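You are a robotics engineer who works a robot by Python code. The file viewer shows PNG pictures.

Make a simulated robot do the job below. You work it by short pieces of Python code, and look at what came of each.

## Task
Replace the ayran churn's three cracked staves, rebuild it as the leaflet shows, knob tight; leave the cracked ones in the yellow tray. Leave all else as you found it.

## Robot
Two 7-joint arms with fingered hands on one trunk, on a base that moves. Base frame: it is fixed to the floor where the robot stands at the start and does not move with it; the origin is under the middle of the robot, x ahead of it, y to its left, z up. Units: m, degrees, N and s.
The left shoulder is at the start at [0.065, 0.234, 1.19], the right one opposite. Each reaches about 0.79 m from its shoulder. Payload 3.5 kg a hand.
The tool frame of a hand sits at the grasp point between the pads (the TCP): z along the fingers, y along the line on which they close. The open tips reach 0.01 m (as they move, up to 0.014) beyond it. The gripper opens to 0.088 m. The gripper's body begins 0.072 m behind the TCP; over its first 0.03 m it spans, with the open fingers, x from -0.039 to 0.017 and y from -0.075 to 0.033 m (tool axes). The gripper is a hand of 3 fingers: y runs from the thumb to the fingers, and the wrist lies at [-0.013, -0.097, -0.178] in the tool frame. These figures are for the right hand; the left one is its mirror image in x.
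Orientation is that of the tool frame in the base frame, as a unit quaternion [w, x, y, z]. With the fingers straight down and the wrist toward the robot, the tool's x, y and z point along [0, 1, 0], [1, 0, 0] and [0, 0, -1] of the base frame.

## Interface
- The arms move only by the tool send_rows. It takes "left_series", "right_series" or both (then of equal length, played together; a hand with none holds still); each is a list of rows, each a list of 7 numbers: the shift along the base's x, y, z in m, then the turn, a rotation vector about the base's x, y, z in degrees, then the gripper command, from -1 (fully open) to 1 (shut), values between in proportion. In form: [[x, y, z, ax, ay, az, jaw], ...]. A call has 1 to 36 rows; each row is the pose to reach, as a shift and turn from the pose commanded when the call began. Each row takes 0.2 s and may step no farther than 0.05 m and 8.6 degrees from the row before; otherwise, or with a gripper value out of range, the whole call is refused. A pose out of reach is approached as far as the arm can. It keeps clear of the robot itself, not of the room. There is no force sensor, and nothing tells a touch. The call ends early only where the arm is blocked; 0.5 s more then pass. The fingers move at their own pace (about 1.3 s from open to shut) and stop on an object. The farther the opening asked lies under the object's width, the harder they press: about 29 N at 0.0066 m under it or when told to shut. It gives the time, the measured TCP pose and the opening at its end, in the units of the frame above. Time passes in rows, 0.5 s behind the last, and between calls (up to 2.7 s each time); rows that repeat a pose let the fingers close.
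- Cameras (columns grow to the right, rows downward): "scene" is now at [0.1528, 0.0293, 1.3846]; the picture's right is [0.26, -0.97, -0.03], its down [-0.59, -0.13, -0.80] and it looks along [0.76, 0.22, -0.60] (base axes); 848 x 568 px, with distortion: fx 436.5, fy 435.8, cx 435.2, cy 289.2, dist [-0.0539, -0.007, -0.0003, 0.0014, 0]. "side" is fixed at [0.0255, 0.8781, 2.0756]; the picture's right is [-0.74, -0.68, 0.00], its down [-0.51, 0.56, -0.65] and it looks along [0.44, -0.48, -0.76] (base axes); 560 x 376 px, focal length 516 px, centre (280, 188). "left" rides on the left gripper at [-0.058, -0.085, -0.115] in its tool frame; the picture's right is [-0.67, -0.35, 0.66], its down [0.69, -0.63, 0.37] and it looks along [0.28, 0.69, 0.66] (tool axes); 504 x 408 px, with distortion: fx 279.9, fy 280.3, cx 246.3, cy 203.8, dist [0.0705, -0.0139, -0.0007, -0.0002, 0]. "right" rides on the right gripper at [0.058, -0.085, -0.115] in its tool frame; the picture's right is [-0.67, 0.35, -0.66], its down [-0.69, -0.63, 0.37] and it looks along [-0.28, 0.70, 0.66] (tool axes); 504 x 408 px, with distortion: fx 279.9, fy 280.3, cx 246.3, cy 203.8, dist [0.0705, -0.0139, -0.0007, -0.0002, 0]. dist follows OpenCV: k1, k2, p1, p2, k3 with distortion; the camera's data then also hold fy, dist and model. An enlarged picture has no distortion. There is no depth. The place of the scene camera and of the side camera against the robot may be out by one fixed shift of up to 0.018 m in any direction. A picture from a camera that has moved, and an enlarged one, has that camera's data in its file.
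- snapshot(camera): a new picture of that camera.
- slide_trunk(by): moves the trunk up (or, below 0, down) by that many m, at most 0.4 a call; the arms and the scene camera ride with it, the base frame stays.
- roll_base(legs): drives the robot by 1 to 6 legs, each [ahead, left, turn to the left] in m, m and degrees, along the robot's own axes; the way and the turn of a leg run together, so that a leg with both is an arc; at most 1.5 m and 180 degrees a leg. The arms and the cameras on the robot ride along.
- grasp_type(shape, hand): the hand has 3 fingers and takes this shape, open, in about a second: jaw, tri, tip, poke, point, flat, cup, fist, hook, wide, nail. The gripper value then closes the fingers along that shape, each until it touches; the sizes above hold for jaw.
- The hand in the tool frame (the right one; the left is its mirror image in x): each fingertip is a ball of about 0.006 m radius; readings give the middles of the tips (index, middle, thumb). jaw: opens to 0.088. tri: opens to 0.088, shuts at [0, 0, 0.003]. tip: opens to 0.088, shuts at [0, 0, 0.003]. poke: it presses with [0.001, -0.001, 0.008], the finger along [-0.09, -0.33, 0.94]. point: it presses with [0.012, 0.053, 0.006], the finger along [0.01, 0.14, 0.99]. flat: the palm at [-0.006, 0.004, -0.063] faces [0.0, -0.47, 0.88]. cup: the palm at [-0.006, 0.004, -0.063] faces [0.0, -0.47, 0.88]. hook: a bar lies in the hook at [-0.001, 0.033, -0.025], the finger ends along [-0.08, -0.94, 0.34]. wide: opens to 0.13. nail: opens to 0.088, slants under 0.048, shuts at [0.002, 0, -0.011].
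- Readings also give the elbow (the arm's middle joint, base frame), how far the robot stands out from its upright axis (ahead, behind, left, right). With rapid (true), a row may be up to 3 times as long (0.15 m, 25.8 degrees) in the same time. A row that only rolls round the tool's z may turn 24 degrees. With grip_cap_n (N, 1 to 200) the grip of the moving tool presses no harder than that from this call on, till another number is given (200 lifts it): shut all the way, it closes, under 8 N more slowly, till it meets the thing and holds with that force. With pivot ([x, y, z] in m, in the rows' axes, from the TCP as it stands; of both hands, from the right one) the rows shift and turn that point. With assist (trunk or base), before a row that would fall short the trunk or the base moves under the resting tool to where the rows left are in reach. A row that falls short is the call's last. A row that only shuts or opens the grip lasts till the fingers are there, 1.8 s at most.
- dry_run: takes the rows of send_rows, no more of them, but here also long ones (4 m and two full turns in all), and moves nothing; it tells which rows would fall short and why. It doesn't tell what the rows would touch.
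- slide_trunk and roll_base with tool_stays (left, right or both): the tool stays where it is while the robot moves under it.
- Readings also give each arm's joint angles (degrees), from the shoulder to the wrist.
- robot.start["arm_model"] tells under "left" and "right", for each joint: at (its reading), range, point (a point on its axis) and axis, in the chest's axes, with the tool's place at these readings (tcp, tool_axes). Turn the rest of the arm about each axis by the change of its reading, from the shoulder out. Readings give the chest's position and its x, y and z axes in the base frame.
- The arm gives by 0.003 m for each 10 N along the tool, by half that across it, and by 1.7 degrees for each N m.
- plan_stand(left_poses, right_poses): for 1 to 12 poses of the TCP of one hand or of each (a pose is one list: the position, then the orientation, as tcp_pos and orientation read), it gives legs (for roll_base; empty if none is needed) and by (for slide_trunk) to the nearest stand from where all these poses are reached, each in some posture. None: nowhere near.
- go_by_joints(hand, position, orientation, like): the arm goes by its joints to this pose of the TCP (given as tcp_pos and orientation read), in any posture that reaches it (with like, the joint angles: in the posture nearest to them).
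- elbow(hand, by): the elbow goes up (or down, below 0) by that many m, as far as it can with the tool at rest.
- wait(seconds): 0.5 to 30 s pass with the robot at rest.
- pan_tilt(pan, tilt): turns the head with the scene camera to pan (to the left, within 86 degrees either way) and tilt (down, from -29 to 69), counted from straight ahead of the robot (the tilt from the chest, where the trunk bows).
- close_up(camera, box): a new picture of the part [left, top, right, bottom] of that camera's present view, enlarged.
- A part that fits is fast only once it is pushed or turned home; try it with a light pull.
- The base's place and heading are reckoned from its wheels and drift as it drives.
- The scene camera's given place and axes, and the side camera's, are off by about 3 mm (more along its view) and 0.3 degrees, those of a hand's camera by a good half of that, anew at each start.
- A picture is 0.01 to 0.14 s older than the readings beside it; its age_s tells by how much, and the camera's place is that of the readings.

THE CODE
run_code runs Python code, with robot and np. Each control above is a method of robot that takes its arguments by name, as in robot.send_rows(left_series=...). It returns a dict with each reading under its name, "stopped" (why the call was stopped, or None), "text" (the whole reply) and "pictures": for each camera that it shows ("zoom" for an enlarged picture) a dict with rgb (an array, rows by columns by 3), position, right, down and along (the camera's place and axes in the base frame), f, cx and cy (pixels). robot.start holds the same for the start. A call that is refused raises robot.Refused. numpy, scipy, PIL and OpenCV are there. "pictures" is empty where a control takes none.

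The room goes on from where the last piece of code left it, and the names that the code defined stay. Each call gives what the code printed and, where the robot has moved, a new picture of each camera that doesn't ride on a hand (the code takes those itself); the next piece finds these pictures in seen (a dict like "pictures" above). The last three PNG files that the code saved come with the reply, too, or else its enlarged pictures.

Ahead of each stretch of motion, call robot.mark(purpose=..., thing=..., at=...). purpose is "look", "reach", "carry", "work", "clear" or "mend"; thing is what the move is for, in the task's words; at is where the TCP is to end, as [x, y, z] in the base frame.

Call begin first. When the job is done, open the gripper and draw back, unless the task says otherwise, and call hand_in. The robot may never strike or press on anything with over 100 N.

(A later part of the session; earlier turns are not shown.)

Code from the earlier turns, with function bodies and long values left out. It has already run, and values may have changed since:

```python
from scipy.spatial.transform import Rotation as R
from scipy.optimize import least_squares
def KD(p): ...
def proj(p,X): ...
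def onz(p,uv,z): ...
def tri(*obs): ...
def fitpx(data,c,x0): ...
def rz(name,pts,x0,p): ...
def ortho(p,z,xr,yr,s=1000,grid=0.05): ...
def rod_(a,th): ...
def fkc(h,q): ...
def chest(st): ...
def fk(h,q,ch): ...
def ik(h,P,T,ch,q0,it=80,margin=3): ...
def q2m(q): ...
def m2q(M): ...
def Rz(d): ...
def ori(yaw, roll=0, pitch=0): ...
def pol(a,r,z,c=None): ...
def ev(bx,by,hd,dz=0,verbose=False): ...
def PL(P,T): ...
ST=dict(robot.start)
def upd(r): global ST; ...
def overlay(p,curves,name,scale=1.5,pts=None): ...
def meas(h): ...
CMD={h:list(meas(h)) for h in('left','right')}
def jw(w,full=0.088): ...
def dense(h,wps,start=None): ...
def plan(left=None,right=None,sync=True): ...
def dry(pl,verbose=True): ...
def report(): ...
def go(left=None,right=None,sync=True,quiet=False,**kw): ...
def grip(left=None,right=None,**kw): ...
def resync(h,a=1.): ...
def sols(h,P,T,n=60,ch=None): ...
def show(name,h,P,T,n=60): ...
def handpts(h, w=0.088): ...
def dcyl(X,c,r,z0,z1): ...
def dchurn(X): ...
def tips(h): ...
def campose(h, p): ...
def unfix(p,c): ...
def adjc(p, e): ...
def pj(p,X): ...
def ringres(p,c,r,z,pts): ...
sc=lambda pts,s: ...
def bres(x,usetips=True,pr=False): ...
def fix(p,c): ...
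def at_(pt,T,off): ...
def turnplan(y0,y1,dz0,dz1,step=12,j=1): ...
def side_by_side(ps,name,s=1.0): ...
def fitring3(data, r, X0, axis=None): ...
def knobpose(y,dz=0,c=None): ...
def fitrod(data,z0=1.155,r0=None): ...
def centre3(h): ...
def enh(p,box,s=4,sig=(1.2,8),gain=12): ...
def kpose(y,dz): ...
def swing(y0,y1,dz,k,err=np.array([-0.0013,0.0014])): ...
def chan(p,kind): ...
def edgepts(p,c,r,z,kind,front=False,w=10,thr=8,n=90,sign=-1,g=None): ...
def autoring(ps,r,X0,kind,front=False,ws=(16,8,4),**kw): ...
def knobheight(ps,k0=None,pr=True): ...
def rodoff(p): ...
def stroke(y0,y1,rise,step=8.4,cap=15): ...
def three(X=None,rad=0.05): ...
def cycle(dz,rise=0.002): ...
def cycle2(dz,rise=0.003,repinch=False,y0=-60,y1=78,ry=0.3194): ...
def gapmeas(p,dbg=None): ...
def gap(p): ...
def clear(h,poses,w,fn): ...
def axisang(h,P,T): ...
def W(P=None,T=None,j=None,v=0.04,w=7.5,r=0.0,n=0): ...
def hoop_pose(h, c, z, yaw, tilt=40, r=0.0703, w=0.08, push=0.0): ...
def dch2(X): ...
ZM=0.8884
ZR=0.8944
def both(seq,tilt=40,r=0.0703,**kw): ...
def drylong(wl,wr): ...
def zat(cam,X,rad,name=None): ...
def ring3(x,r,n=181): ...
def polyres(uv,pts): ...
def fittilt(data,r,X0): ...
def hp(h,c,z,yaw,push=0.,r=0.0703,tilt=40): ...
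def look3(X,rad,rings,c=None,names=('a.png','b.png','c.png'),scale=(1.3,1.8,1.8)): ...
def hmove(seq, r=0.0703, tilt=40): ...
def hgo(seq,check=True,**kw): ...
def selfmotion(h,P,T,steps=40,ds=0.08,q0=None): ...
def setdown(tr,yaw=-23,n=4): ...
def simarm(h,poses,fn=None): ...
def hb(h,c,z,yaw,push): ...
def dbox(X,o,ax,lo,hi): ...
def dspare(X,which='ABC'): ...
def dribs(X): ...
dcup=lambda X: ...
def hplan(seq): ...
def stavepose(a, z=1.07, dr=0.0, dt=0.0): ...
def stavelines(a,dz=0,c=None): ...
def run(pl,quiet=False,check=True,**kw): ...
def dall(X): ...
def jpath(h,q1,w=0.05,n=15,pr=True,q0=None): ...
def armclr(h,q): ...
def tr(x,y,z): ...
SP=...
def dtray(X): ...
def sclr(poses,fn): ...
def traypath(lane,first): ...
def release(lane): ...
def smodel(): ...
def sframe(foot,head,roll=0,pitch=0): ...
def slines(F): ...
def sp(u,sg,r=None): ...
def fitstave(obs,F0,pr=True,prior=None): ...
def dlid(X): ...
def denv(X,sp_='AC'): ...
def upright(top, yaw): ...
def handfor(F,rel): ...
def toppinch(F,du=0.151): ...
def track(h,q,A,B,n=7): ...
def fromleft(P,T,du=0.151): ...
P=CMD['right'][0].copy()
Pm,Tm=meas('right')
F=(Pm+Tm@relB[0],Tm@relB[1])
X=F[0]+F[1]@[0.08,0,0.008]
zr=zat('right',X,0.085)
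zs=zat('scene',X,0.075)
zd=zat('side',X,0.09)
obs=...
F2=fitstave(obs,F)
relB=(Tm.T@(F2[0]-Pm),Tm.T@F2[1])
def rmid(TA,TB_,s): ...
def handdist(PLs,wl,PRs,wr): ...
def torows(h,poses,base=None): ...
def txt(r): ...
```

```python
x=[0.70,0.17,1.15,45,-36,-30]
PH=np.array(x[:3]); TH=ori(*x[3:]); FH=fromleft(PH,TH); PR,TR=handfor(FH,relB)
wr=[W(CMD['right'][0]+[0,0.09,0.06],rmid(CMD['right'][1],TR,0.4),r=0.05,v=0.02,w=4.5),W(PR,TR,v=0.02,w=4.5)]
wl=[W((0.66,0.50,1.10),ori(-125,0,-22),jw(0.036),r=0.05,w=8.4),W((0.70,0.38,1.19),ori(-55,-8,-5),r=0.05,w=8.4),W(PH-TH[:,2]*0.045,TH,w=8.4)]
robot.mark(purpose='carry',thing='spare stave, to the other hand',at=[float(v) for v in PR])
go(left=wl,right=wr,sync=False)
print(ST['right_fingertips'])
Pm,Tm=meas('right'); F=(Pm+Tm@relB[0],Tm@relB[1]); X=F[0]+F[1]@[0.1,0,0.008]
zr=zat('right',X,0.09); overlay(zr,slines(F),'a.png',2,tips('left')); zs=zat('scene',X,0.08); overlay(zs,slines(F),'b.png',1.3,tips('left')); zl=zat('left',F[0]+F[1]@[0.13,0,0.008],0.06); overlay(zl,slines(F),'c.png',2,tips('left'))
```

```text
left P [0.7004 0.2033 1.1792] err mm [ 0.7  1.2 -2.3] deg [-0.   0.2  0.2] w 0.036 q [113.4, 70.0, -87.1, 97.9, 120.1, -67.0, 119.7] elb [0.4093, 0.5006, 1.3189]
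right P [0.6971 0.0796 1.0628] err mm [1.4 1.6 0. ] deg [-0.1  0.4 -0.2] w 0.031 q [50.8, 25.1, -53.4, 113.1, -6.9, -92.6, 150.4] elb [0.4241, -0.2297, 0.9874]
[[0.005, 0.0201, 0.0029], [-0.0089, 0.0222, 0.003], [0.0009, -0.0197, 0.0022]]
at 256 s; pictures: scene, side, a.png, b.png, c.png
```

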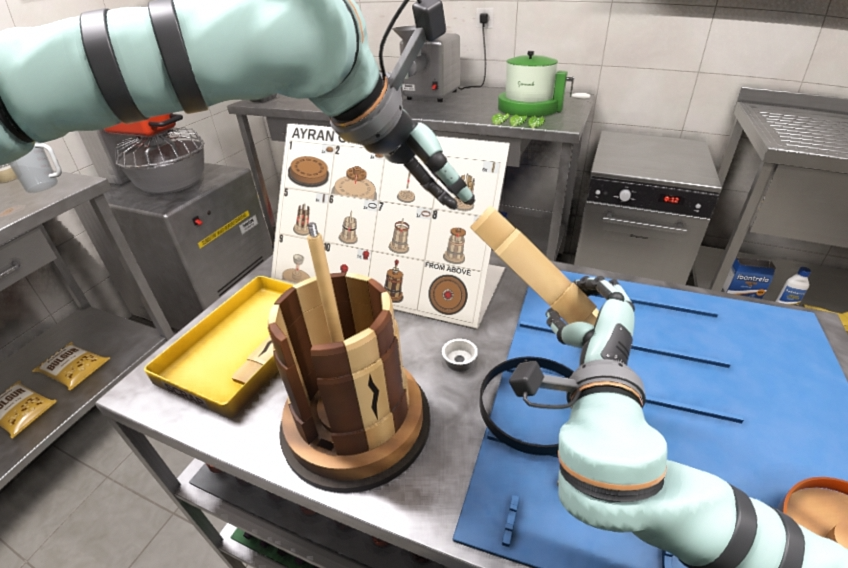

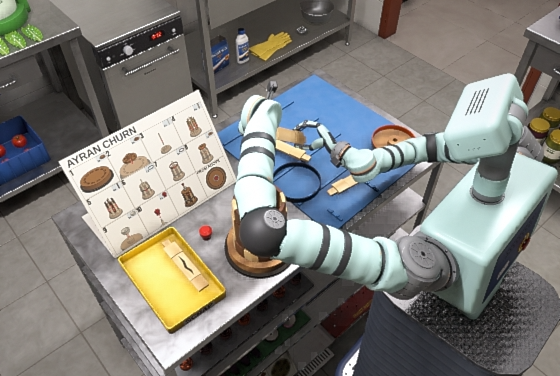

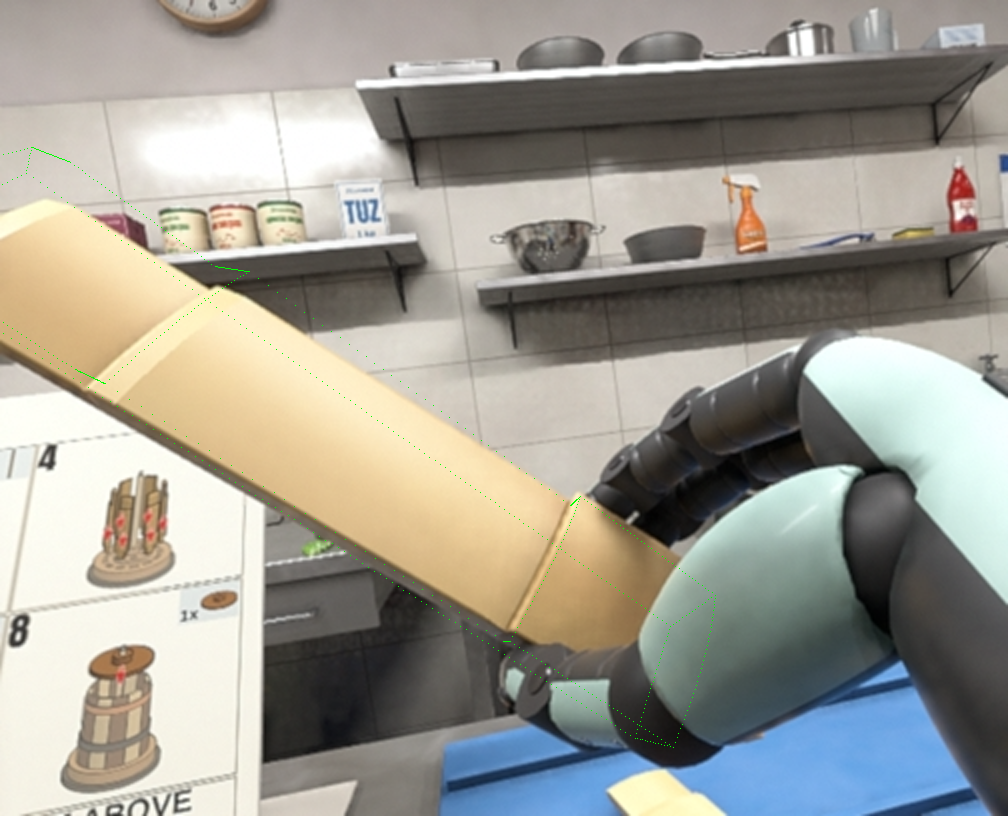

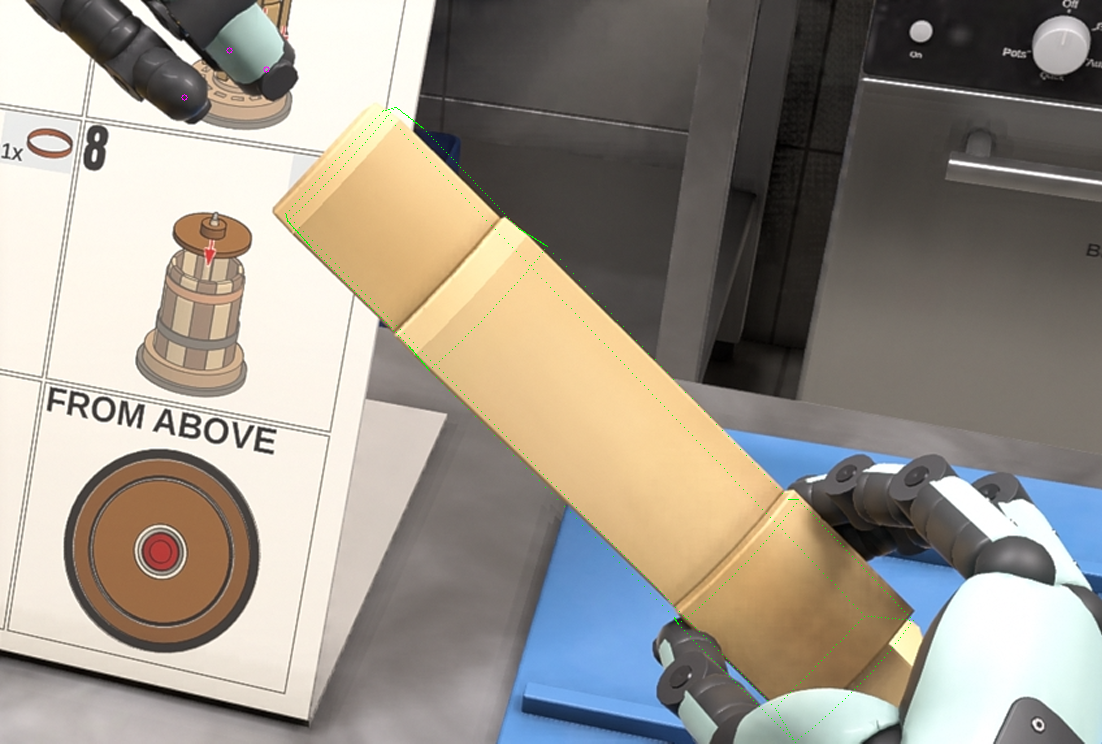

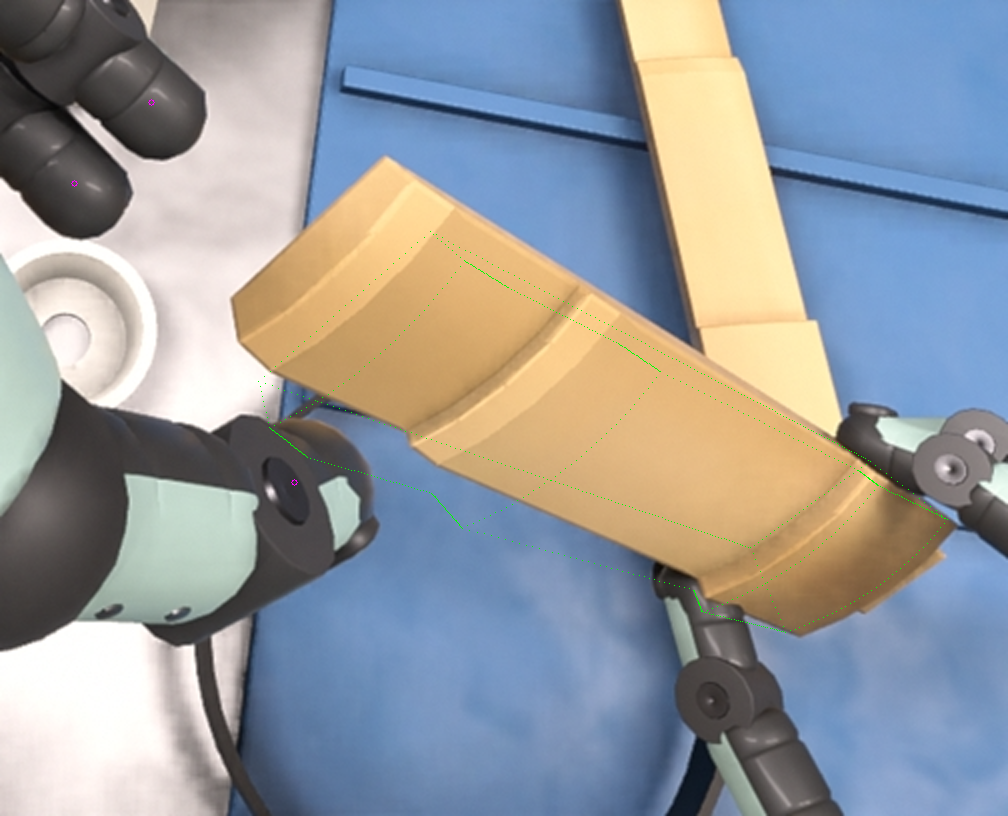

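```python
PRM=dict(top=(.165,.0635),ch=(.158,.066),st=(.128,.066),ce=(.122,.070),lo=(.041,.0737),ft=(0.,.0737))
raw=[(zl,2,[('in',-1,387,156),('in',1,231,299),('top',-1,416,178),('top',1,239,341),('ch',-1,454,207),('ch',1,274,371),('st',-1,577,286),('st',1,409,430),('ce',-1,616,313),('ce',1,441,465),('lo',1,708,598),('lo',-1,868,470),('ft',1,802,635),('ft',-1,953,522)]),
     (zs,1.3,[('in',1,273,211),('top',1,281,212),('in',-1,373,104),('top',-1,388,106),('ch',-1,413,130),('ch',1,298,232),('st',-1,500,218),('st',1,395,331),('ce',-1,527,234),('ce',1,416,355),('lo',-1,793,490),('lo',1,680,611),('ft',-1,914,611)]),
     (zr,2,[('top',-1,47,199),('ch',-1,80,207),('st',-1,208,289),('st',1,88,388),('lo',-1,579,494),('lo',1,510,628)])]
def mp(k,sg,PR_=None):
    PR_=PR_ or PRM
    return sp(PR_['top'][0],sg) if k=='in' else sp(0,sg) if k=='fi' else sp(PR_[k][0],sg,PR_[k][1])
def mk(raw,PR_=None): return [(p,s,[(mp(k,sg,PR_),(u,v)) for k,sg,u,v in pts]) for p,s,pts in raw]
for i in range(3): fitstave(mk(raw[i:i+1]),F)
Fa=fitstave(mk(raw),F)
# refine the profile, with a small shift allowed for each camera
def ff(x):
    PR_=dict(top=(.165,x[6]),ch=(x[7],x[8]),st=(x[9],x[8]),ce=(x[10],x[11]),lo=(x[12],x[13]),ft=(0,x[13])); Fx=(Fa[0]+x[:3],Fa[1]@R.from_rotvec(x[3:6]).as_matrix()); o=[]
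    for i,(p,s,pts) in enumerate(mk(raw,PR_)):
        for m,uv in pts:
            X=Fx[1]@m+Fx[0]+x[14+3*i:17+3*i]; o+=list((proj(p,X)[0]-((np.array(uv)+.5)/s-.5))*np.linalg.norm(X-p['position'])/p['f']*1000)
    return np.r_[o,x[14:]*250]
s=least_squares(ff,np.r_[np.zeros(6),.0635,.158,.066,.128,.122,.07,.041,.0737,np.zeros(9)],x_scale=.001,loss='soft_l1',f_scale=.5); print(np.round(s.x[6:]*1000,1),np.round(s.fun,1))
```

```text
foot [0.7041 0.0587 1.0359] yaw,pitch,roll [ 83.8 -40.2 -49.4] res [-0.2  0.2  0.4  0.3 -0.4  0.2  0.3 -0.1  0.3  0.1  0.5  0.2 -0.1 -0.6 -0.3 -0.   0.3 -0.4 -0.6  0.1 -1.2 -0.2  0.3 -0.4 -0.4  0.7  0.9 -0. ]
foot [0.7061 0.0619 1.0394] yaw,pitch,roll [ 82.  -40.2 -48.2] res [ 1.1 -0.8 -0.7 -0.1 -0.6  1.4 -1.6 -0.6 -1.1 -1.6  0.6  0.9  0.9  0.4  0.5  0.2  0.9  0.3  0.3 -0.1 -0.3 -0.6 -1.4 -0.   0.3  0.4]
foot [0.7017 0.0612 1.0419] yaw,pitch,roll [ 83.2 -40.9 -47.7] res [-0.2 -0.5  0.2  0.1  2.   1.  -0.8  0.1 -0.3 -0.9  0.1  0.2]
foot [0.7037 0.0621 1.0413] yaw,pitch,roll [ 84.2 -41.2 -49.1] res [ 0.1 -0.9 -0.2  0.1  0.2 -0.9 -0.2 -0.   1.  -0.8  0.2  0.3  0.8 -1.2 -0.3  0.3  1.3 -1.  -0.5  0.5 -1.1  0.2  1.1 -0.9 -0.8  0.8  1.  -0.7  0.9 -0.7 -0.7  0.2 -0.6  1.  -1.4 -0.9 -0.8 -1.8  0.7
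  1.2  1.4  0.4  0.9  0.7  1.6  0.4  0.9  0.6  0.5 -0.3 -0.5  0.7  0.9  0.5 -1.4 -0.9 -0.9 -0.2  1.2  1.1 -1.5  0.6 -1.2 -0.3 -0.8  0.8]
[ 62.7 158.4  65.1 128.9 122.8  68.7  40.1  70.9  -1.3  -0.3  -0.9   1.1   0.7  -0.3   0.1  -0.3   1.3] [ 0.4  0.3  0.2  0.9 -0.2 -0.  -0.  -0.   0.3 -0.1  0.   0.1  0.  -0.6 -0.7  0.1  0.3 -0.4 -0.9  0.  -0.6 -0.8  0.3 -0.1 -0.2  0.1  0.4  0.3  1.  -0.4 -0.7  0.3 -0.6  1.3 -1.8 -0.5 -1.6 -1.6  0.4
  1.   0.3 -0.1  0.3 -0.1  0.4  0.   0.3 -0.3  0.   0.2  0.   0.  -0.   0.1  0.1 -0.2 -0.1  0.2  1.2  0.4 -0.6 -0.2 -0.5  0.   0.6 -0.1 -0.3 -0.1 -0.2  0.3  0.2 -0.1  0.  -0.1  0.3]
at 256 s; pictures: none, as the robot has not moved
```

```python
x=s.x; PRM=dict(top=(.165,x[6]),ch=(x[7],x[8]),st=(x[9],x[8]),ce=(x[10],x[11]),lo=(x[12],x[13]),ft=(0,x[13]))
Fl=(Fa[0]+x[:3]+x[14:17],Fa[1]@R.from_rotvec(x[3:6]).as_matrix())
PG,TG=toppinch(Fl,0.150); e=meas('left')[0]-CMD['left'][0]
print(PG,np.degrees(R.from_matrix(TG@TH.T).as_rotvec()),TG.T@(meas('left')[0]-PG))
robot.mark(purpose='reach',thing='spare stave, from the other hand',at=[float(v) for v in PG])
go(left=[W(PG-e-TG[:,2]*0.026,TG,v=0.015,w=5,r=0.006),W(PG-e,TG,jw(0.03),v=0.013)])
zl=zat('left',Fl[0]+Fl[1]@[0.13,0,0.008],0.06); overlay(zl,slines(Fl),'c.png',2,tips('left')); zs=zat('scene',Fl[0]+Fl[1]@[0.1,0,0.008],0.08); overlay(zs,slines(Fl),'b.png',1.3,tips('left'))
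print((tips('left')-Fl[0])@Fl[1],ST['right_fingertips'])
```

```text
[0.7124 0.174  1.1426] [-3.8042  4.6046 -2.9316] [ 0.0024 -0.018  -0.0449]
left P [0.7123 0.1744 1.1441] err mm [ 0.5  1.6 -0.8] deg [-0.   0.3 -0. ] w 0.0297 q [108.0, 64.1, -85.9, 92.3, 123.3, -63.6, 114.4] elb [0.4313, 0.4843, 1.2985]
right P [0.6971 0.08   1.0628] err mm [1.4 2.  0. ] deg [-0.1  0.4 -0.2] w 0.031 q [50.8, 25.1, -53.4, 113.2, -6.9, -92.6, 150.4] elb [0.4241, -0.2297, 0.9874]
[[ 0.1508 -0.0065 -0.0155]
 [ 0.1512  0.0082 -0.0166]
 [ 0.1524 -0.002   0.0254]] [[0.005, 0.0201, 0.0029], [-0.0089, 0.0222, 0.003], [0.0009, -0.0197, 0.0022]]
at 257 s; pictures: scene, side, c.png, b.png
```

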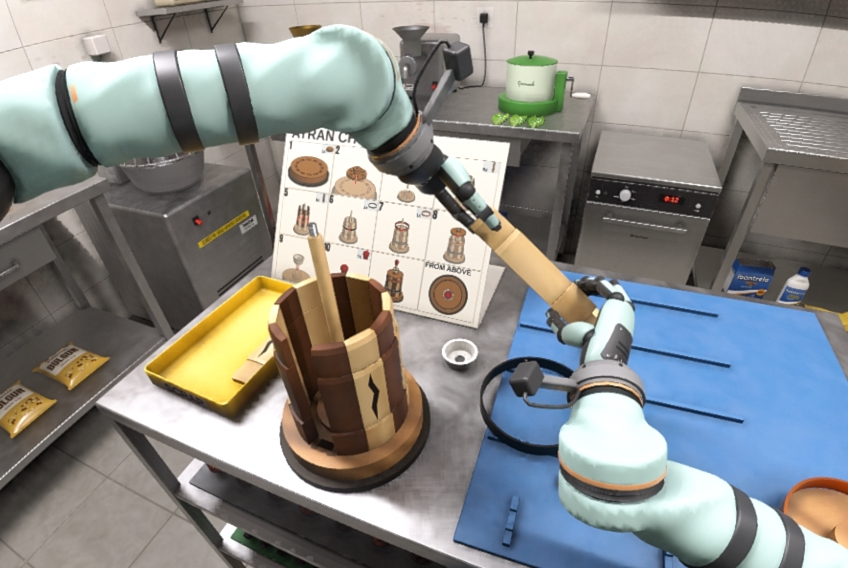

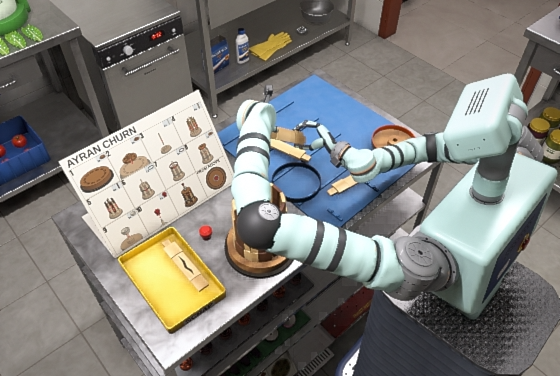

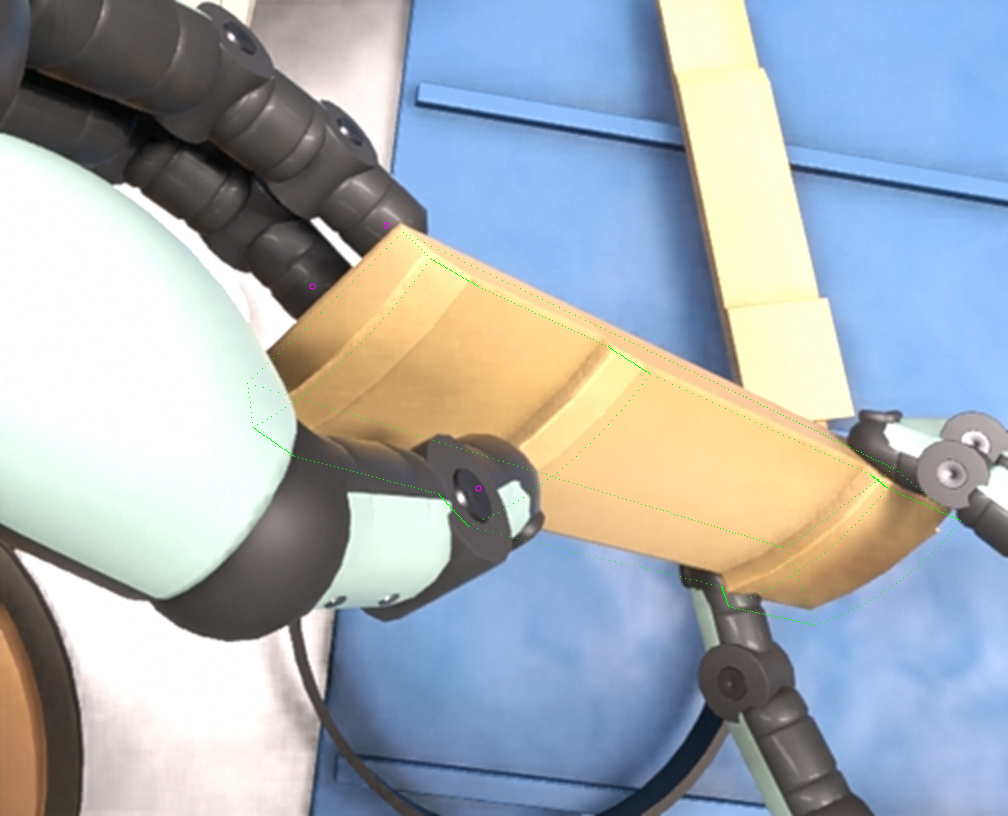

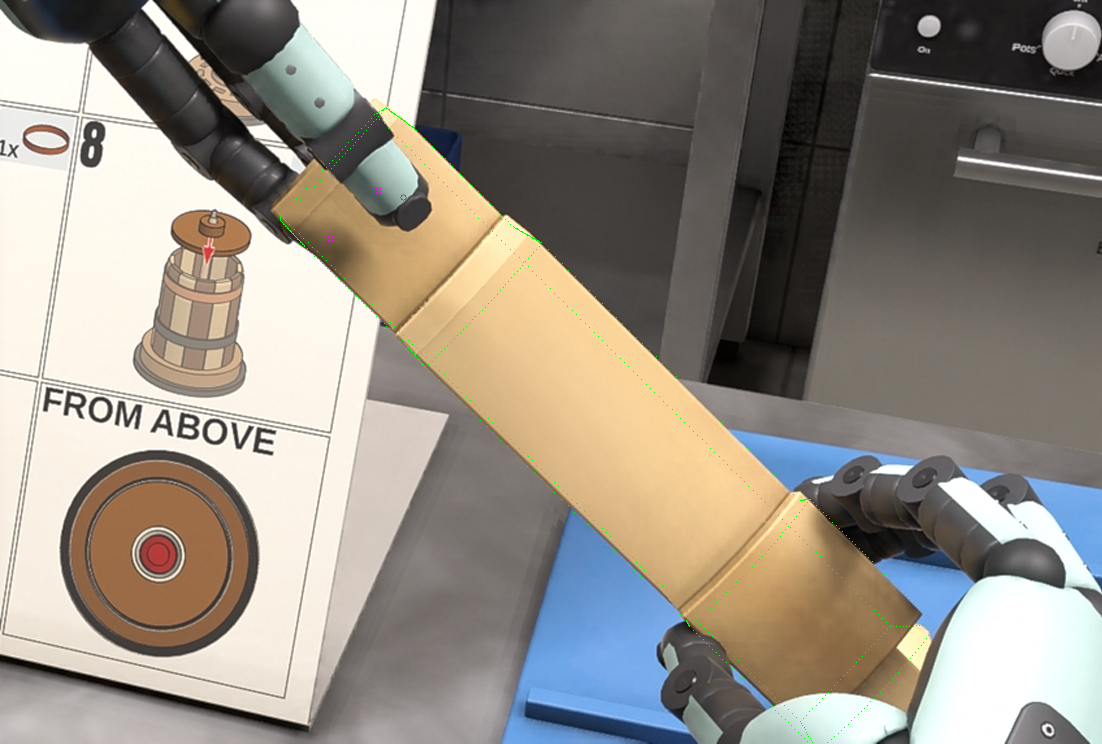

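```python
grip(left=1,grip_cap_n=16); print(ST['left_fingertips'],ST['right_fingertips'])
zl=zat('left',Fl[0]+Fl[1]@[0.13,0,0.008],0.06); overlay(zl,slines(Fl),'c.png',2,tips('left'))
```

```text
left P [0.7122 0.1744 1.1442] err mm [ 0.4  1.6 -0.7] deg [-0.   0.3 -0. ] w 0.0064 q [108.0, 64.1, -85.9, 92.2, 123.3, -63.6, 114.4] elb [0.4313, 0.4843, 1.2985]
right P [0.697  0.0799 1.0629] err mm [1.3 1.9 0.1] deg [ 0.1  0.3 -0.1] w 0.0307 q [50.8, 25.1, -53.3, 113.2, -6.9, -92.6, 150.4] elb [0.4241, -0.2297, 0.9874]
[[-0.0052, 0.0064, 0.0031], [0.0084, 0.0072, 0.0025], [0.0, -0.0114, 0.002]] [[0.005, 0.0201, 0.0029], [-0.0089, 0.0222, 0.003], [0.0002, -0.0211, 0.0026]]
at 259 s; pictures: scene, side, c.png
```

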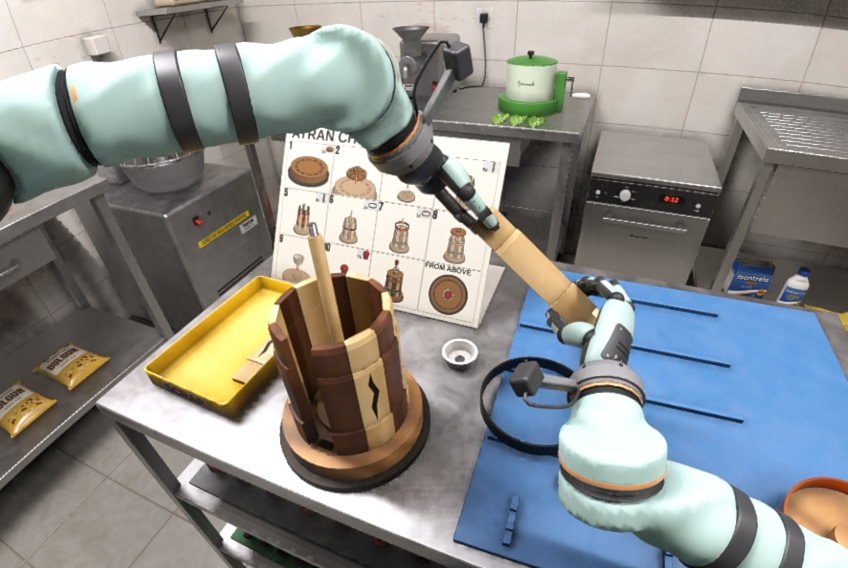

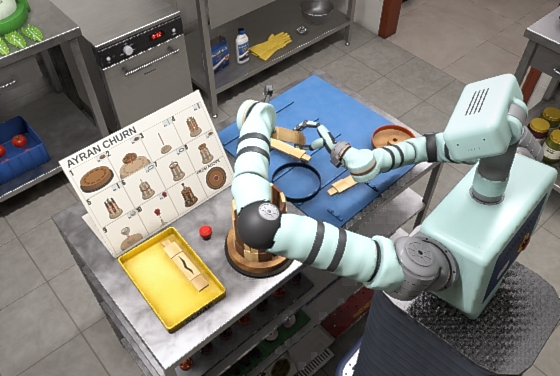

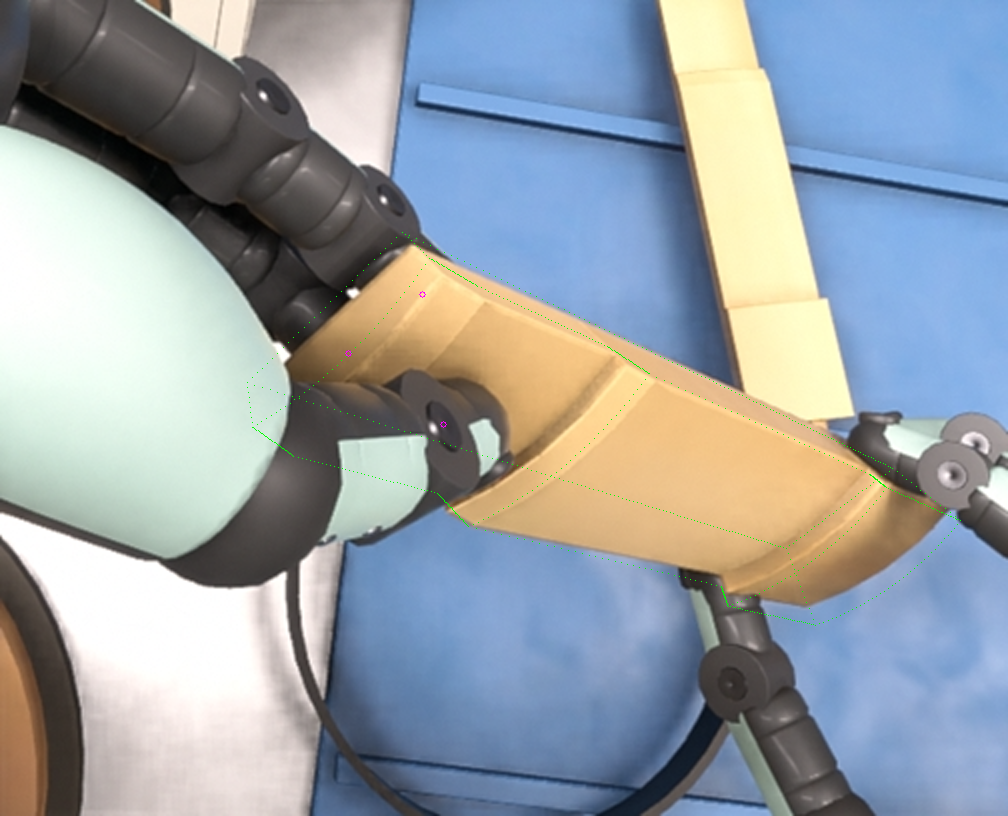

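```python
def seat(a,dz=0.,dr=0.,dt=0.):
    F=upright(pol(a,0.0555+dr,1.084+dz),a+180); return F[0]+F[1][:,1]*dt,F[1]
Pm,Tm=meas('left'); relL=(Tm.T@(Fl[0]-Pm),Tm.T@Fl[1]); print(relL)
PI,TI=handfor(seat(173,0.034,0.024),relL); print(PI)
PRc,TRc=CMD['right']
TA=ori(-13.5); FA=sframe((0.5746,0.0369,ZM),-103.5); gA=FA[0]+FA[1]@[0.064,0,0.008]; PA=at_(gA,TA,[-0.001,-0.001,0.003])
wr=[W(None,None,jw(0.058),n=2),W(PRc-TRc[:,2]*0.045,v=0.02,r=0.02),W((0.62,-0.03,1.03),rmid(TRc,TA,0.55),r=0.04,v=0.03),W(PA+[0,0,0.06],TA,jw(0.055),v=0.03)]
wl=[W(None,None,n=5),W((0.66,0.17,1.14),ori(30,-14,-12),v=0.02,w=6,r=0.04),W((0.545,0.2,1.125),ori(8,0,0),v=0.03,w=6,r=0.05),W(PI+[-0.006,-0.045,0.008],TI,v=0.03,r=0.025),W(PI,TI,v=0.02)]
pl=plan(left=wl,right=wr,sync=False); r=dry(pl,False)
print(len(pl['left']),txt(r),simarm('right',pl['right'],denv),simarm('left',pl['left'],denv),clear('right',pl['right'],0.058,denv),clear('left',pl['left'],0.01,denv))
print(sclr(pl['left'],denv)); b=handpts('right',0.058)
print([round(float((np.linalg.norm((SP@l[1].T+l[0])[:,None]-(b[:,:3]@r_[1].T+r_[0])[None],axis=2)-b[None,:,3]).min()),3) for l,r_ in zip(pl['left'],pl['right'])])
```

```text
(array([0.0013, 0.005 , 0.1543]), array([[ 0.0013,  1.    ,  0.0033],
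       [-0.0028,  0.0033, -1.    ],
       [-1.    ,  0.0013,  0.0028]]))
[0.5226 0.3324 1.1073]
21 ['every row is in reach'] (0.039, array([  53.,   35.,  -46.,  130.,  101., -163.,  156.])) (0.068, array([ 143.,  102., -122.,  142.,  100.,  -72.,   83.])) 0.045 0.016
[0.112, 0.112, 0.112, 0.112, 0.112, 0.101, 0.089, 0.079, 0.069, 0.061, 0.055, 0.051, 0.052, 0.057, 0.047, 0.035, 0.024, 0.014, 0.009, 0.007, 0.008]
[0.009, 0.009, 0.007, 0.02, 0.03, 0.043, 0.061, 0.077, 0.098, 0.12, 0.136, 0.143, 0.129, 0.117, 0.121, 0.132, 0.154, 0.181, 0.205, 0.224, 0.243]
at 259 s; pictures: scene, side
```

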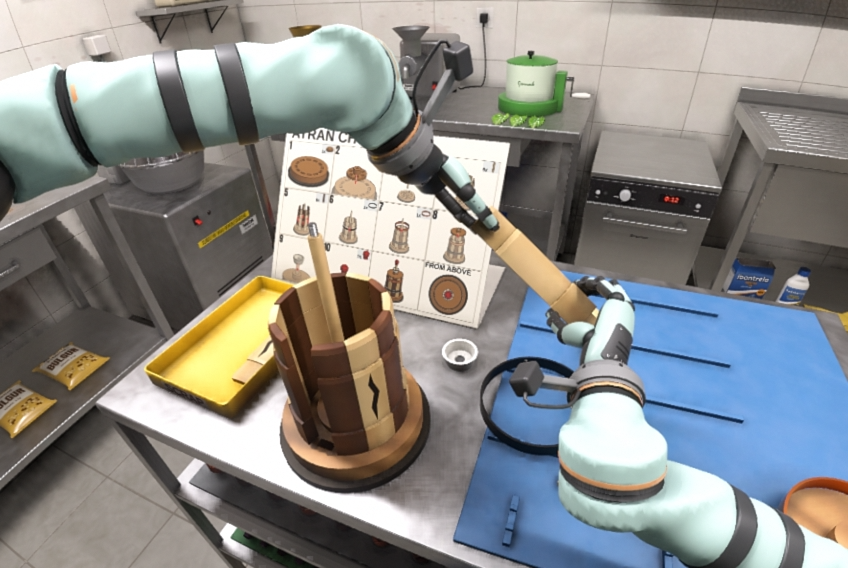

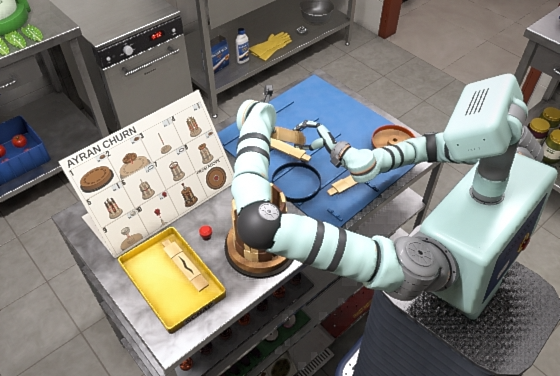

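```python
show('A','right',PA,TA,50)
FC=sframe((0.732,0.001,ZR),10)
for ro in(0,-12):
  for u in(0.03,0.055):
    TC=ori(100,ro); PC=at_(FC[0]+FC[1]@[u,0,0.007],TC,[-0.001,-0.001,0.003])
    wr=[W(None,None,jw(0.058),n=2),W(PRc-TRc[:,2]*0.045,v=0.02,r=0.02),W((0.70,-0.02,1.03),ori(30,18),r=0.04,v=0.03,w=8.4),W(PC-TC[:,2]*0.06,TC,jw(0.055),v=0.03,w=8.4)]
    pl=plan(right=wr+[W(PC)]); r=dry(pl,False); print(ro,u,PC,len(pl['right']),txt(r),simarm('right',pl['right'],denv))
```

```text
A right 35
    1 [ 25   8 -29 125 109 146 164] elb [ 0.31 -0.18  0.89]
    1 [  58   42  -63  127  160  132 -133] elb [ 0.43 -0.3   1.05]
    1 [ 118   36 -127  126 -152   75  -57] elb [ 0.48 -0.19  1.3 ]
    -1 [  18   -7  -21  125   23 -134   75] elb [ 0.27 -0.1   0.88]
    -1 [  41   30  -45  126   71 -147  132] elb [ 0.38 -0.27  0.96]
    -1 [  84   48  -92  127   76 -108  152] elb [ 0.48 -0.29  1.17]
0 0.03 [0.7604 0.007  0.9044] 24 ['right hand would fall short: row 24 (row 24: the arm is stretched; short by 0.03 m and 0.0 degrees; the last pose is in reach with the trunk moved by -0.1 m; with assist the robot looks for a place from which the rows are in reach)'] (0.039, array([ 85.,  17., -67.,  15., 148., -95., -63.]))
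0 0.055 [0.785  0.0114 0.9044] 24 ['right hand would fall short: row 22, 23, 24 (row 22: the arm is stretched; short by 0.01 m and 7.0 degrees; the last pose is in reach with the trunk moved by -0.2 m; with assist the robot looks for a place from which the rows are in reach)'] (0.039, array([ 87.,  18., -83.,  17., 161., -91., -65.]))
-12 0.03 [0.7598 0.0069 0.9041] 25 ['every row is in reach'] (0.039, array([ 76.,  30., -60.,  48., 129., -77., -61.]))
-12 0.055 [0.7844 0.0113 0.9041] 25 ['every row is in reach'] (0.039, array([ 81.,  21., -57.,  27., 132., -83., -69.]))
at 259 s; pictures: scene, side
```

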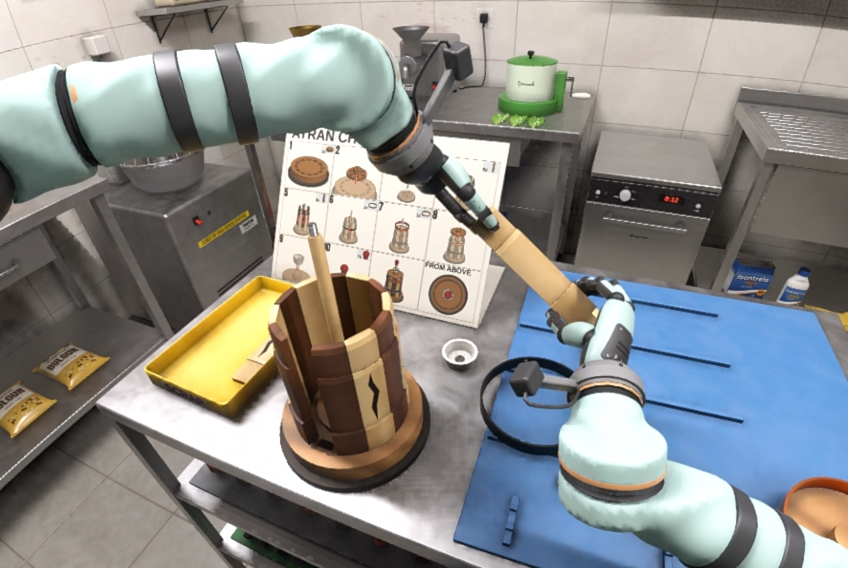

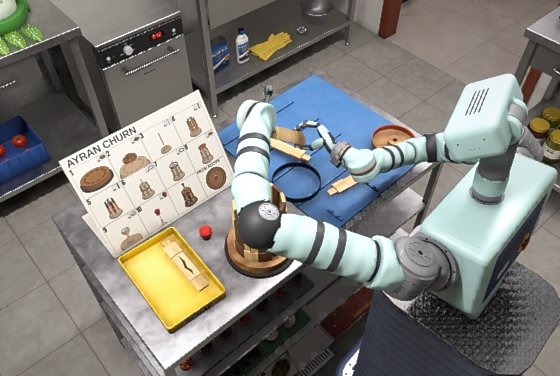

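```python
TC=ori(100,-14); PC=at_(FC[0]+FC[1]@[0.055,0,0.007],TC,[-0.001,-0.001,0.003])
wr=[W(None,None,jw(0.058),n=2),W(PRc-TRc[:,2]*0.045,v=0.02,r=0.02),W((0.70,-0.02,1.03),ori(30,18),r=0.04,v=0.03,w=8.4),W(PC-TC[:,2]*0.06,TC,jw(0.055),v=0.03,w=8.4)]
wl=[W(None,None,n=6),W((0.66,0.17,1.14),ori(30,-14,-12),v=0.02,w=6,r=0.04),W((0.545,0.2,1.125),ori(8,0,0),v=0.03,w=6,r=0.05),W(PI+[-0.008,-0.05,0.008],TI,v=0.03,r=0.025),W(PI+[-0.003,0,0],TI,v=0.02)]
pl=plan(left=wl,right=wr,sync=False); b=handpts('right',0.058)
print([round(float((np.linalg.norm((SP@l[1].T+l[0])[:,None]-(b[:,:3]@r_[1].T+r_[0])[None],axis=2)-b[None,:,3]).min()),3) for l,r_ in zip(pl['left'],pl['right'])],min(sclr(pl['left'],denv)))
robot.mark(purpose='carry',thing='new stave to its place in the churn',at=[float(v) for v in PI])
run(pl); print(ST['left_fingertips'])
Pm,Tm=meas('left'); F=(Pm+Tm@relL[0],Tm@relL[1]); X=F[0]+F[1]@[0.07,0,0.008]
zs=zat('scene',X,0.085); overlay(zs,slines(F),'b.png',1.5); zl=zat('left',F[0]+F[1]@[0.12,0,0.008],0.06); overlay(zl,slines(F),'c.png',2); zd=zat('side',X,0.1); overlay(zd,slines(F),'a.png',1.5)
```

```text
[0.009, 0.009, 0.007, 0.02, 0.022, 0.021, 0.032, 0.037, 0.049, 0.07, 0.095, 0.122, 0.152, 0.18, 0.202, 0.227, 0.258, 0.283, 0.306, 0.322, 0.333, 0.345, 0.344] 0.009
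left P [0.5194 0.336  1.107 ] err mm [-0.2  3.6 -0.3] deg [0.2 0.2 0.2] w 0.0042 q [126.3, 103.7, -102.2, 143.4, 102.9, -76.0, 83.7] elb [0.2538, 0.59, 1.303]
right P [0.7699 0.008  0.9644] err mm [-0.1 -0.7  2.1] deg [ 0.1 -0.3 -0.1] w 0.0555 q [79.8, 32.8, -55.1, 52.2, 127.6, -81.6, -54.3] elb [0.4933, -0.2212, 1.133]
[[-0.0043, 0.0061, 0.0027], [0.0106, 0.0067, 0.0042], [0.0003, -0.0107, 0.0014]]
at 266 s; pictures: scene, side, b.png, c.png, a.png
```

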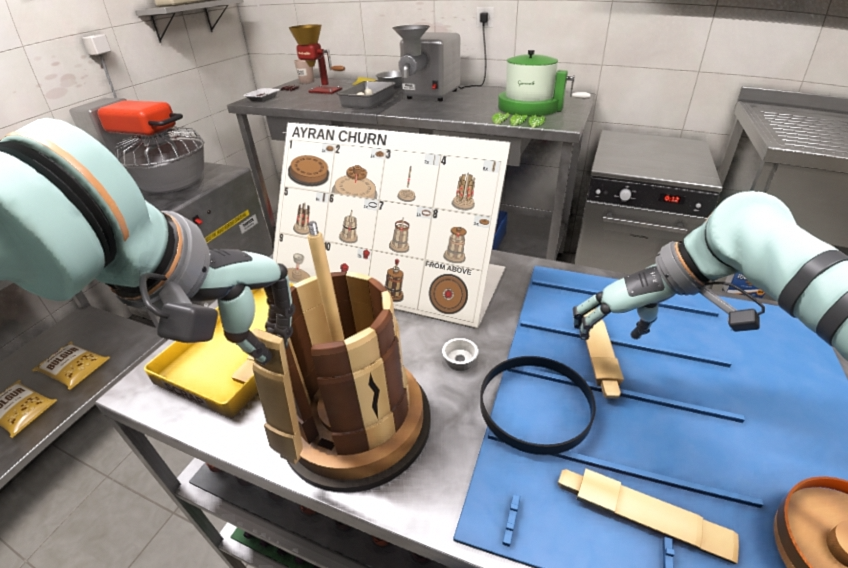

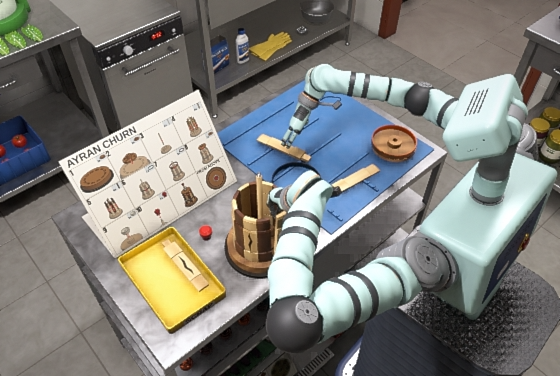

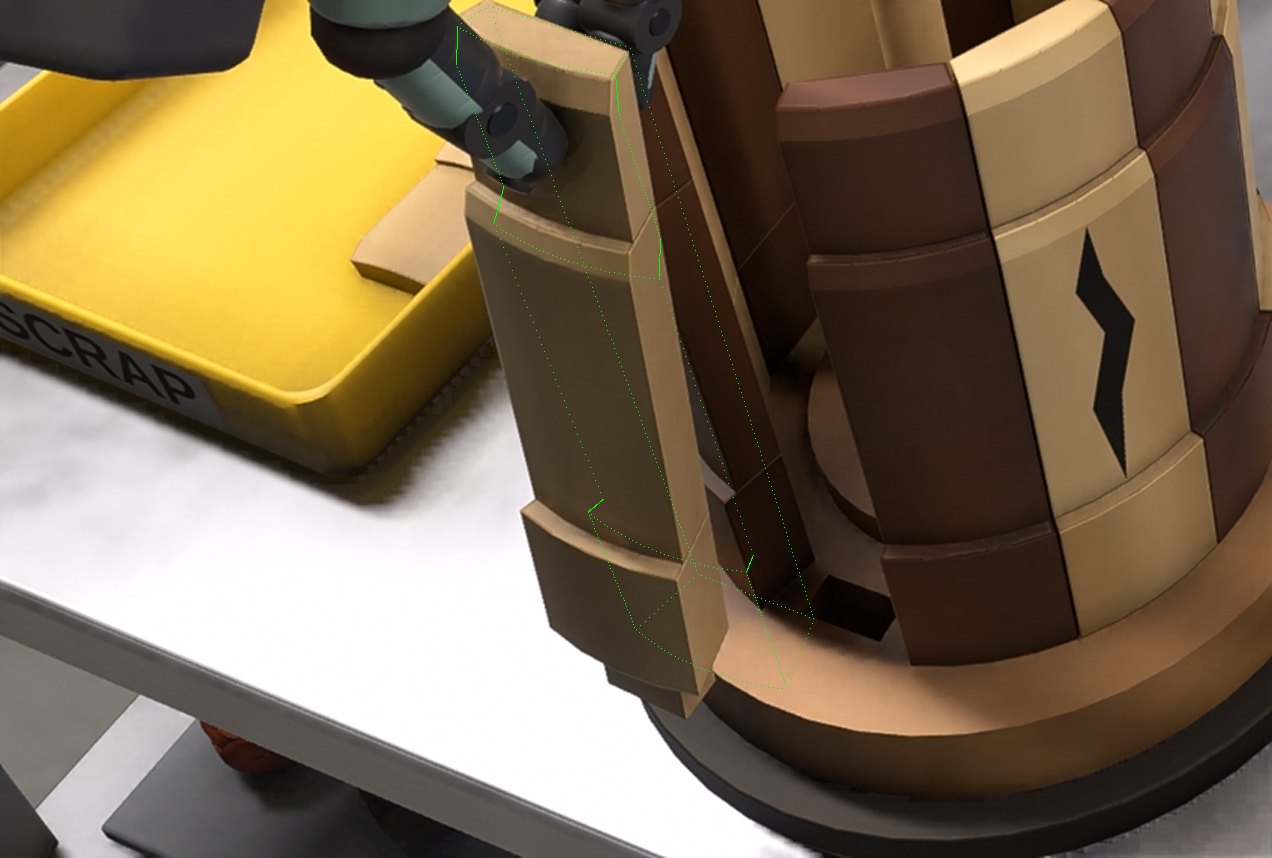

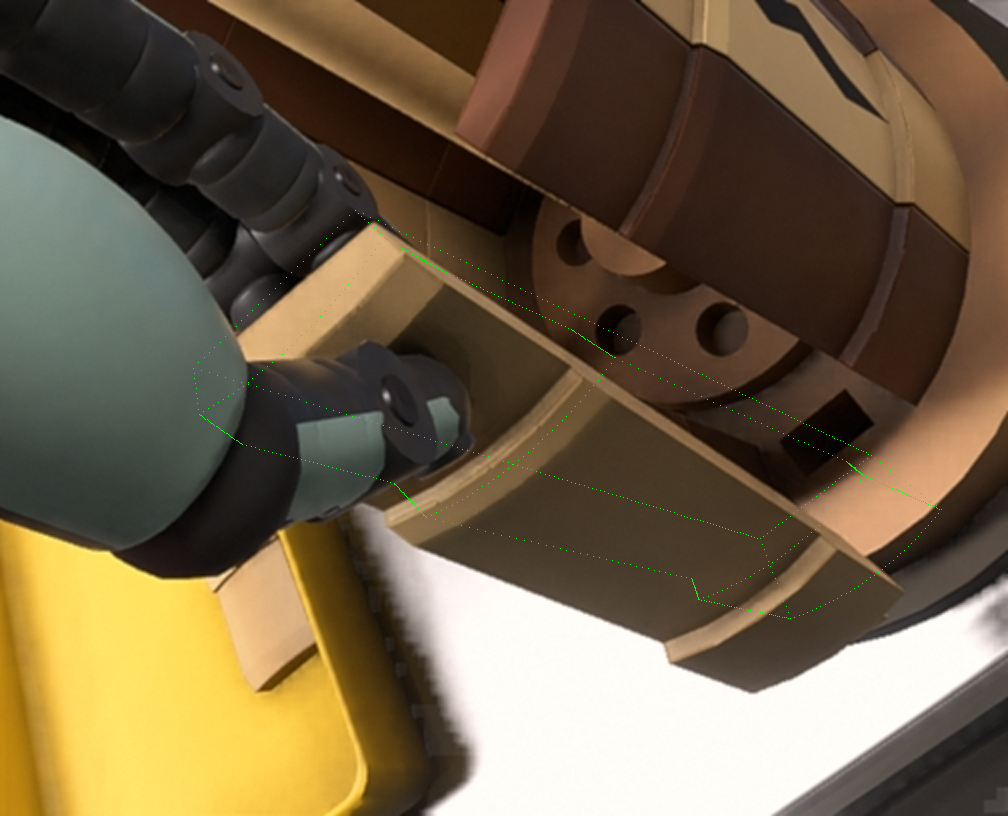

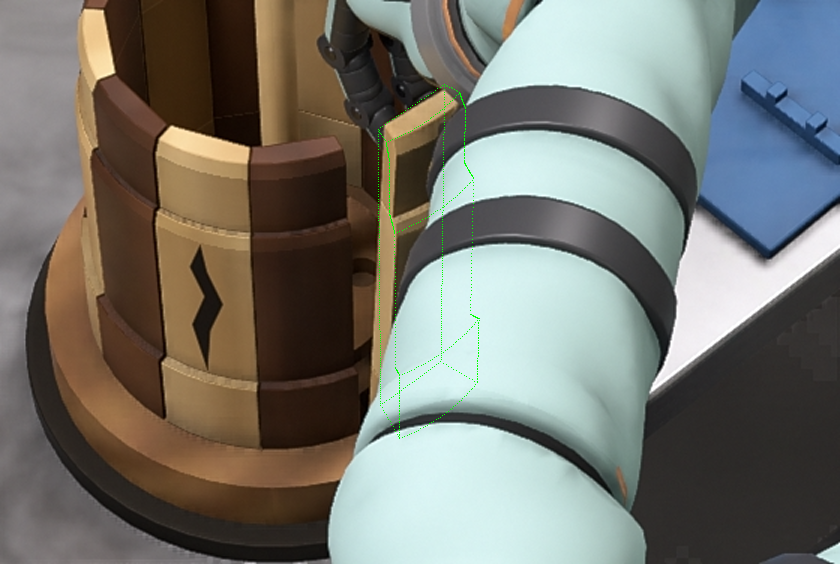

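```python
raw=[(zs,1.5,[('in',-1,628,52),('top',-1,613,79),('ch',-1,615,116),('st',-1,632,241),('ce',-1,629,279),('ce',1,466,215),('st',1,474,181),('lo',-1,677,579),('lo',1,522,509),('ft',-1,698,697),('ft',1,551,626),('fi',-1,728,633),('in',1,487,3)]),
     (zl,2,[('in',-1,374,222),('top',-1,407,250),('ch',-1,447,284),('st',-1,573,364),('ce',1,414,546),('lo',1,670,662),('lo',-1,838,548),('ft',1,754,693),('ft',-1,903,592)])]
S0=seat(173)
def relseat(F,S): 
    M=S[1].T@F[1]; return np.round(S[1].T@(F[0]-S[0])*1000,1),np.round(np.degrees(R.from_matrix(M).as_rotvec()),1)
for o in(raw[:1],raw[1:],raw):
    Fa=fitstave(mk(o),F,pr=True); print('   u,t,n',relseat(Fa,S0))
un=lambda uv,s:(np.array(uv)+.5)/s-.5
for p,s_,uvs in((zs,1.5,[(830,575),(895,606),(880,641),(813,608)]),(zl,2,[(781,439),(845,389),(873,423),(808,474)])):
    print(np.round([S0[1].T@(onz(p,un(uv,s_),0.919)-S0[0])*1000 for uv in uvs],1).tolist())
for a,b in(((830,575),(781,439)),((895,606),(845,389)),((880,641),(873,423))):
    X,e=tri((zs,un(a,1.5)),(zl,un(b,2))); print(np.round(S0[1].T@(X-S0[0])*1000,1),e)
print('tenon',[np.round(Fa[1].T@(onz(zs,un(uv,1.5),(Fa[0]+Fa[1]@[-0.017,0,0.012])[2])-Fa[0])*1000,1) for uv in((686,716),(608,680))])
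```

```text
foot [0.5149 0.3536 0.9547] yaw,pitch,roll [-66.2 -83.5  59.3] res [-0.1  0.9  0.2 -0.1 -0.3  0.3  0.5 -0.1  0.3  0.3 -0.4 -0.4  0.5 -0.7  0.1 -0.3  0.2  0.   0.2 -0.5  0.1  0.4 -1.   0.8 -0.9 -0.2]
   u,t,n (array([35.7, 18.6, 38.8]), array([ 0.1,  3.3, -5.6]))
foot [0.5148 0.3537 0.9536] yaw,pitch,roll [-70.5 -83.5  63.9] res [ 0.7  0.3 -0.2 -0.1  0.3 -0.3 -0.2  0.  -0.4  0.3  0.  -0.1 -0.3 -0.2 -0.   0.1  0.4  0.1]
   u,t,n (array([34.6, 18.6, 38.8]), array([ 0.4,  2.9, -5.8]))
foot [0.5142 0.3529 0.956 ] yaw,pitch,roll [-70.2 -83.4  63.2] res [-0.3  1.5 -0.   0.6 -0.5  1.   0.3  0.6  0.1  0.9 -0.7  0.1  0.1 -0.3  0.   0.1  0.   0.2  0.2 -0.4  0.   0.3 -1.   0.8 -1.3  0.3 -0.  -0.7 -0.9 -1.1 -0.4 -1.2 -0.6 -0.7 -1.3 -0.3 -0.4 -0.4 -0.3
 -0.5 -0.3 -0.1  0.6 -0. ]
   u,t,n (array([37. , 17.8, 39.4]), array([ 0. ,  3. , -5.9]))
[[0.0, 10.2, 1.3], [0.0, -8.3, 2.8], [0.0, -9.9, 11.6], [0.0, 9.0, 10.0]]
[[0.0, 10.0, 1.8], [0.0, -9.7, 1.7], [0.0, -9.8, 11.7], [0.0, 9.7, 12.0]]
[1.1 9.7 2. ] [0.0001, 0.0001]
[  3.2 -10.    3.7] [0.0007, 0.0007]
[-0.4 -9.7 11.5] [0.0001, 0.0001]
tenon [array([-15.8, -11.4,  10.8]), array([-17.8,   9.2,   9.9])]
at 266 s; pictures: none, as the robot has not moved
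```

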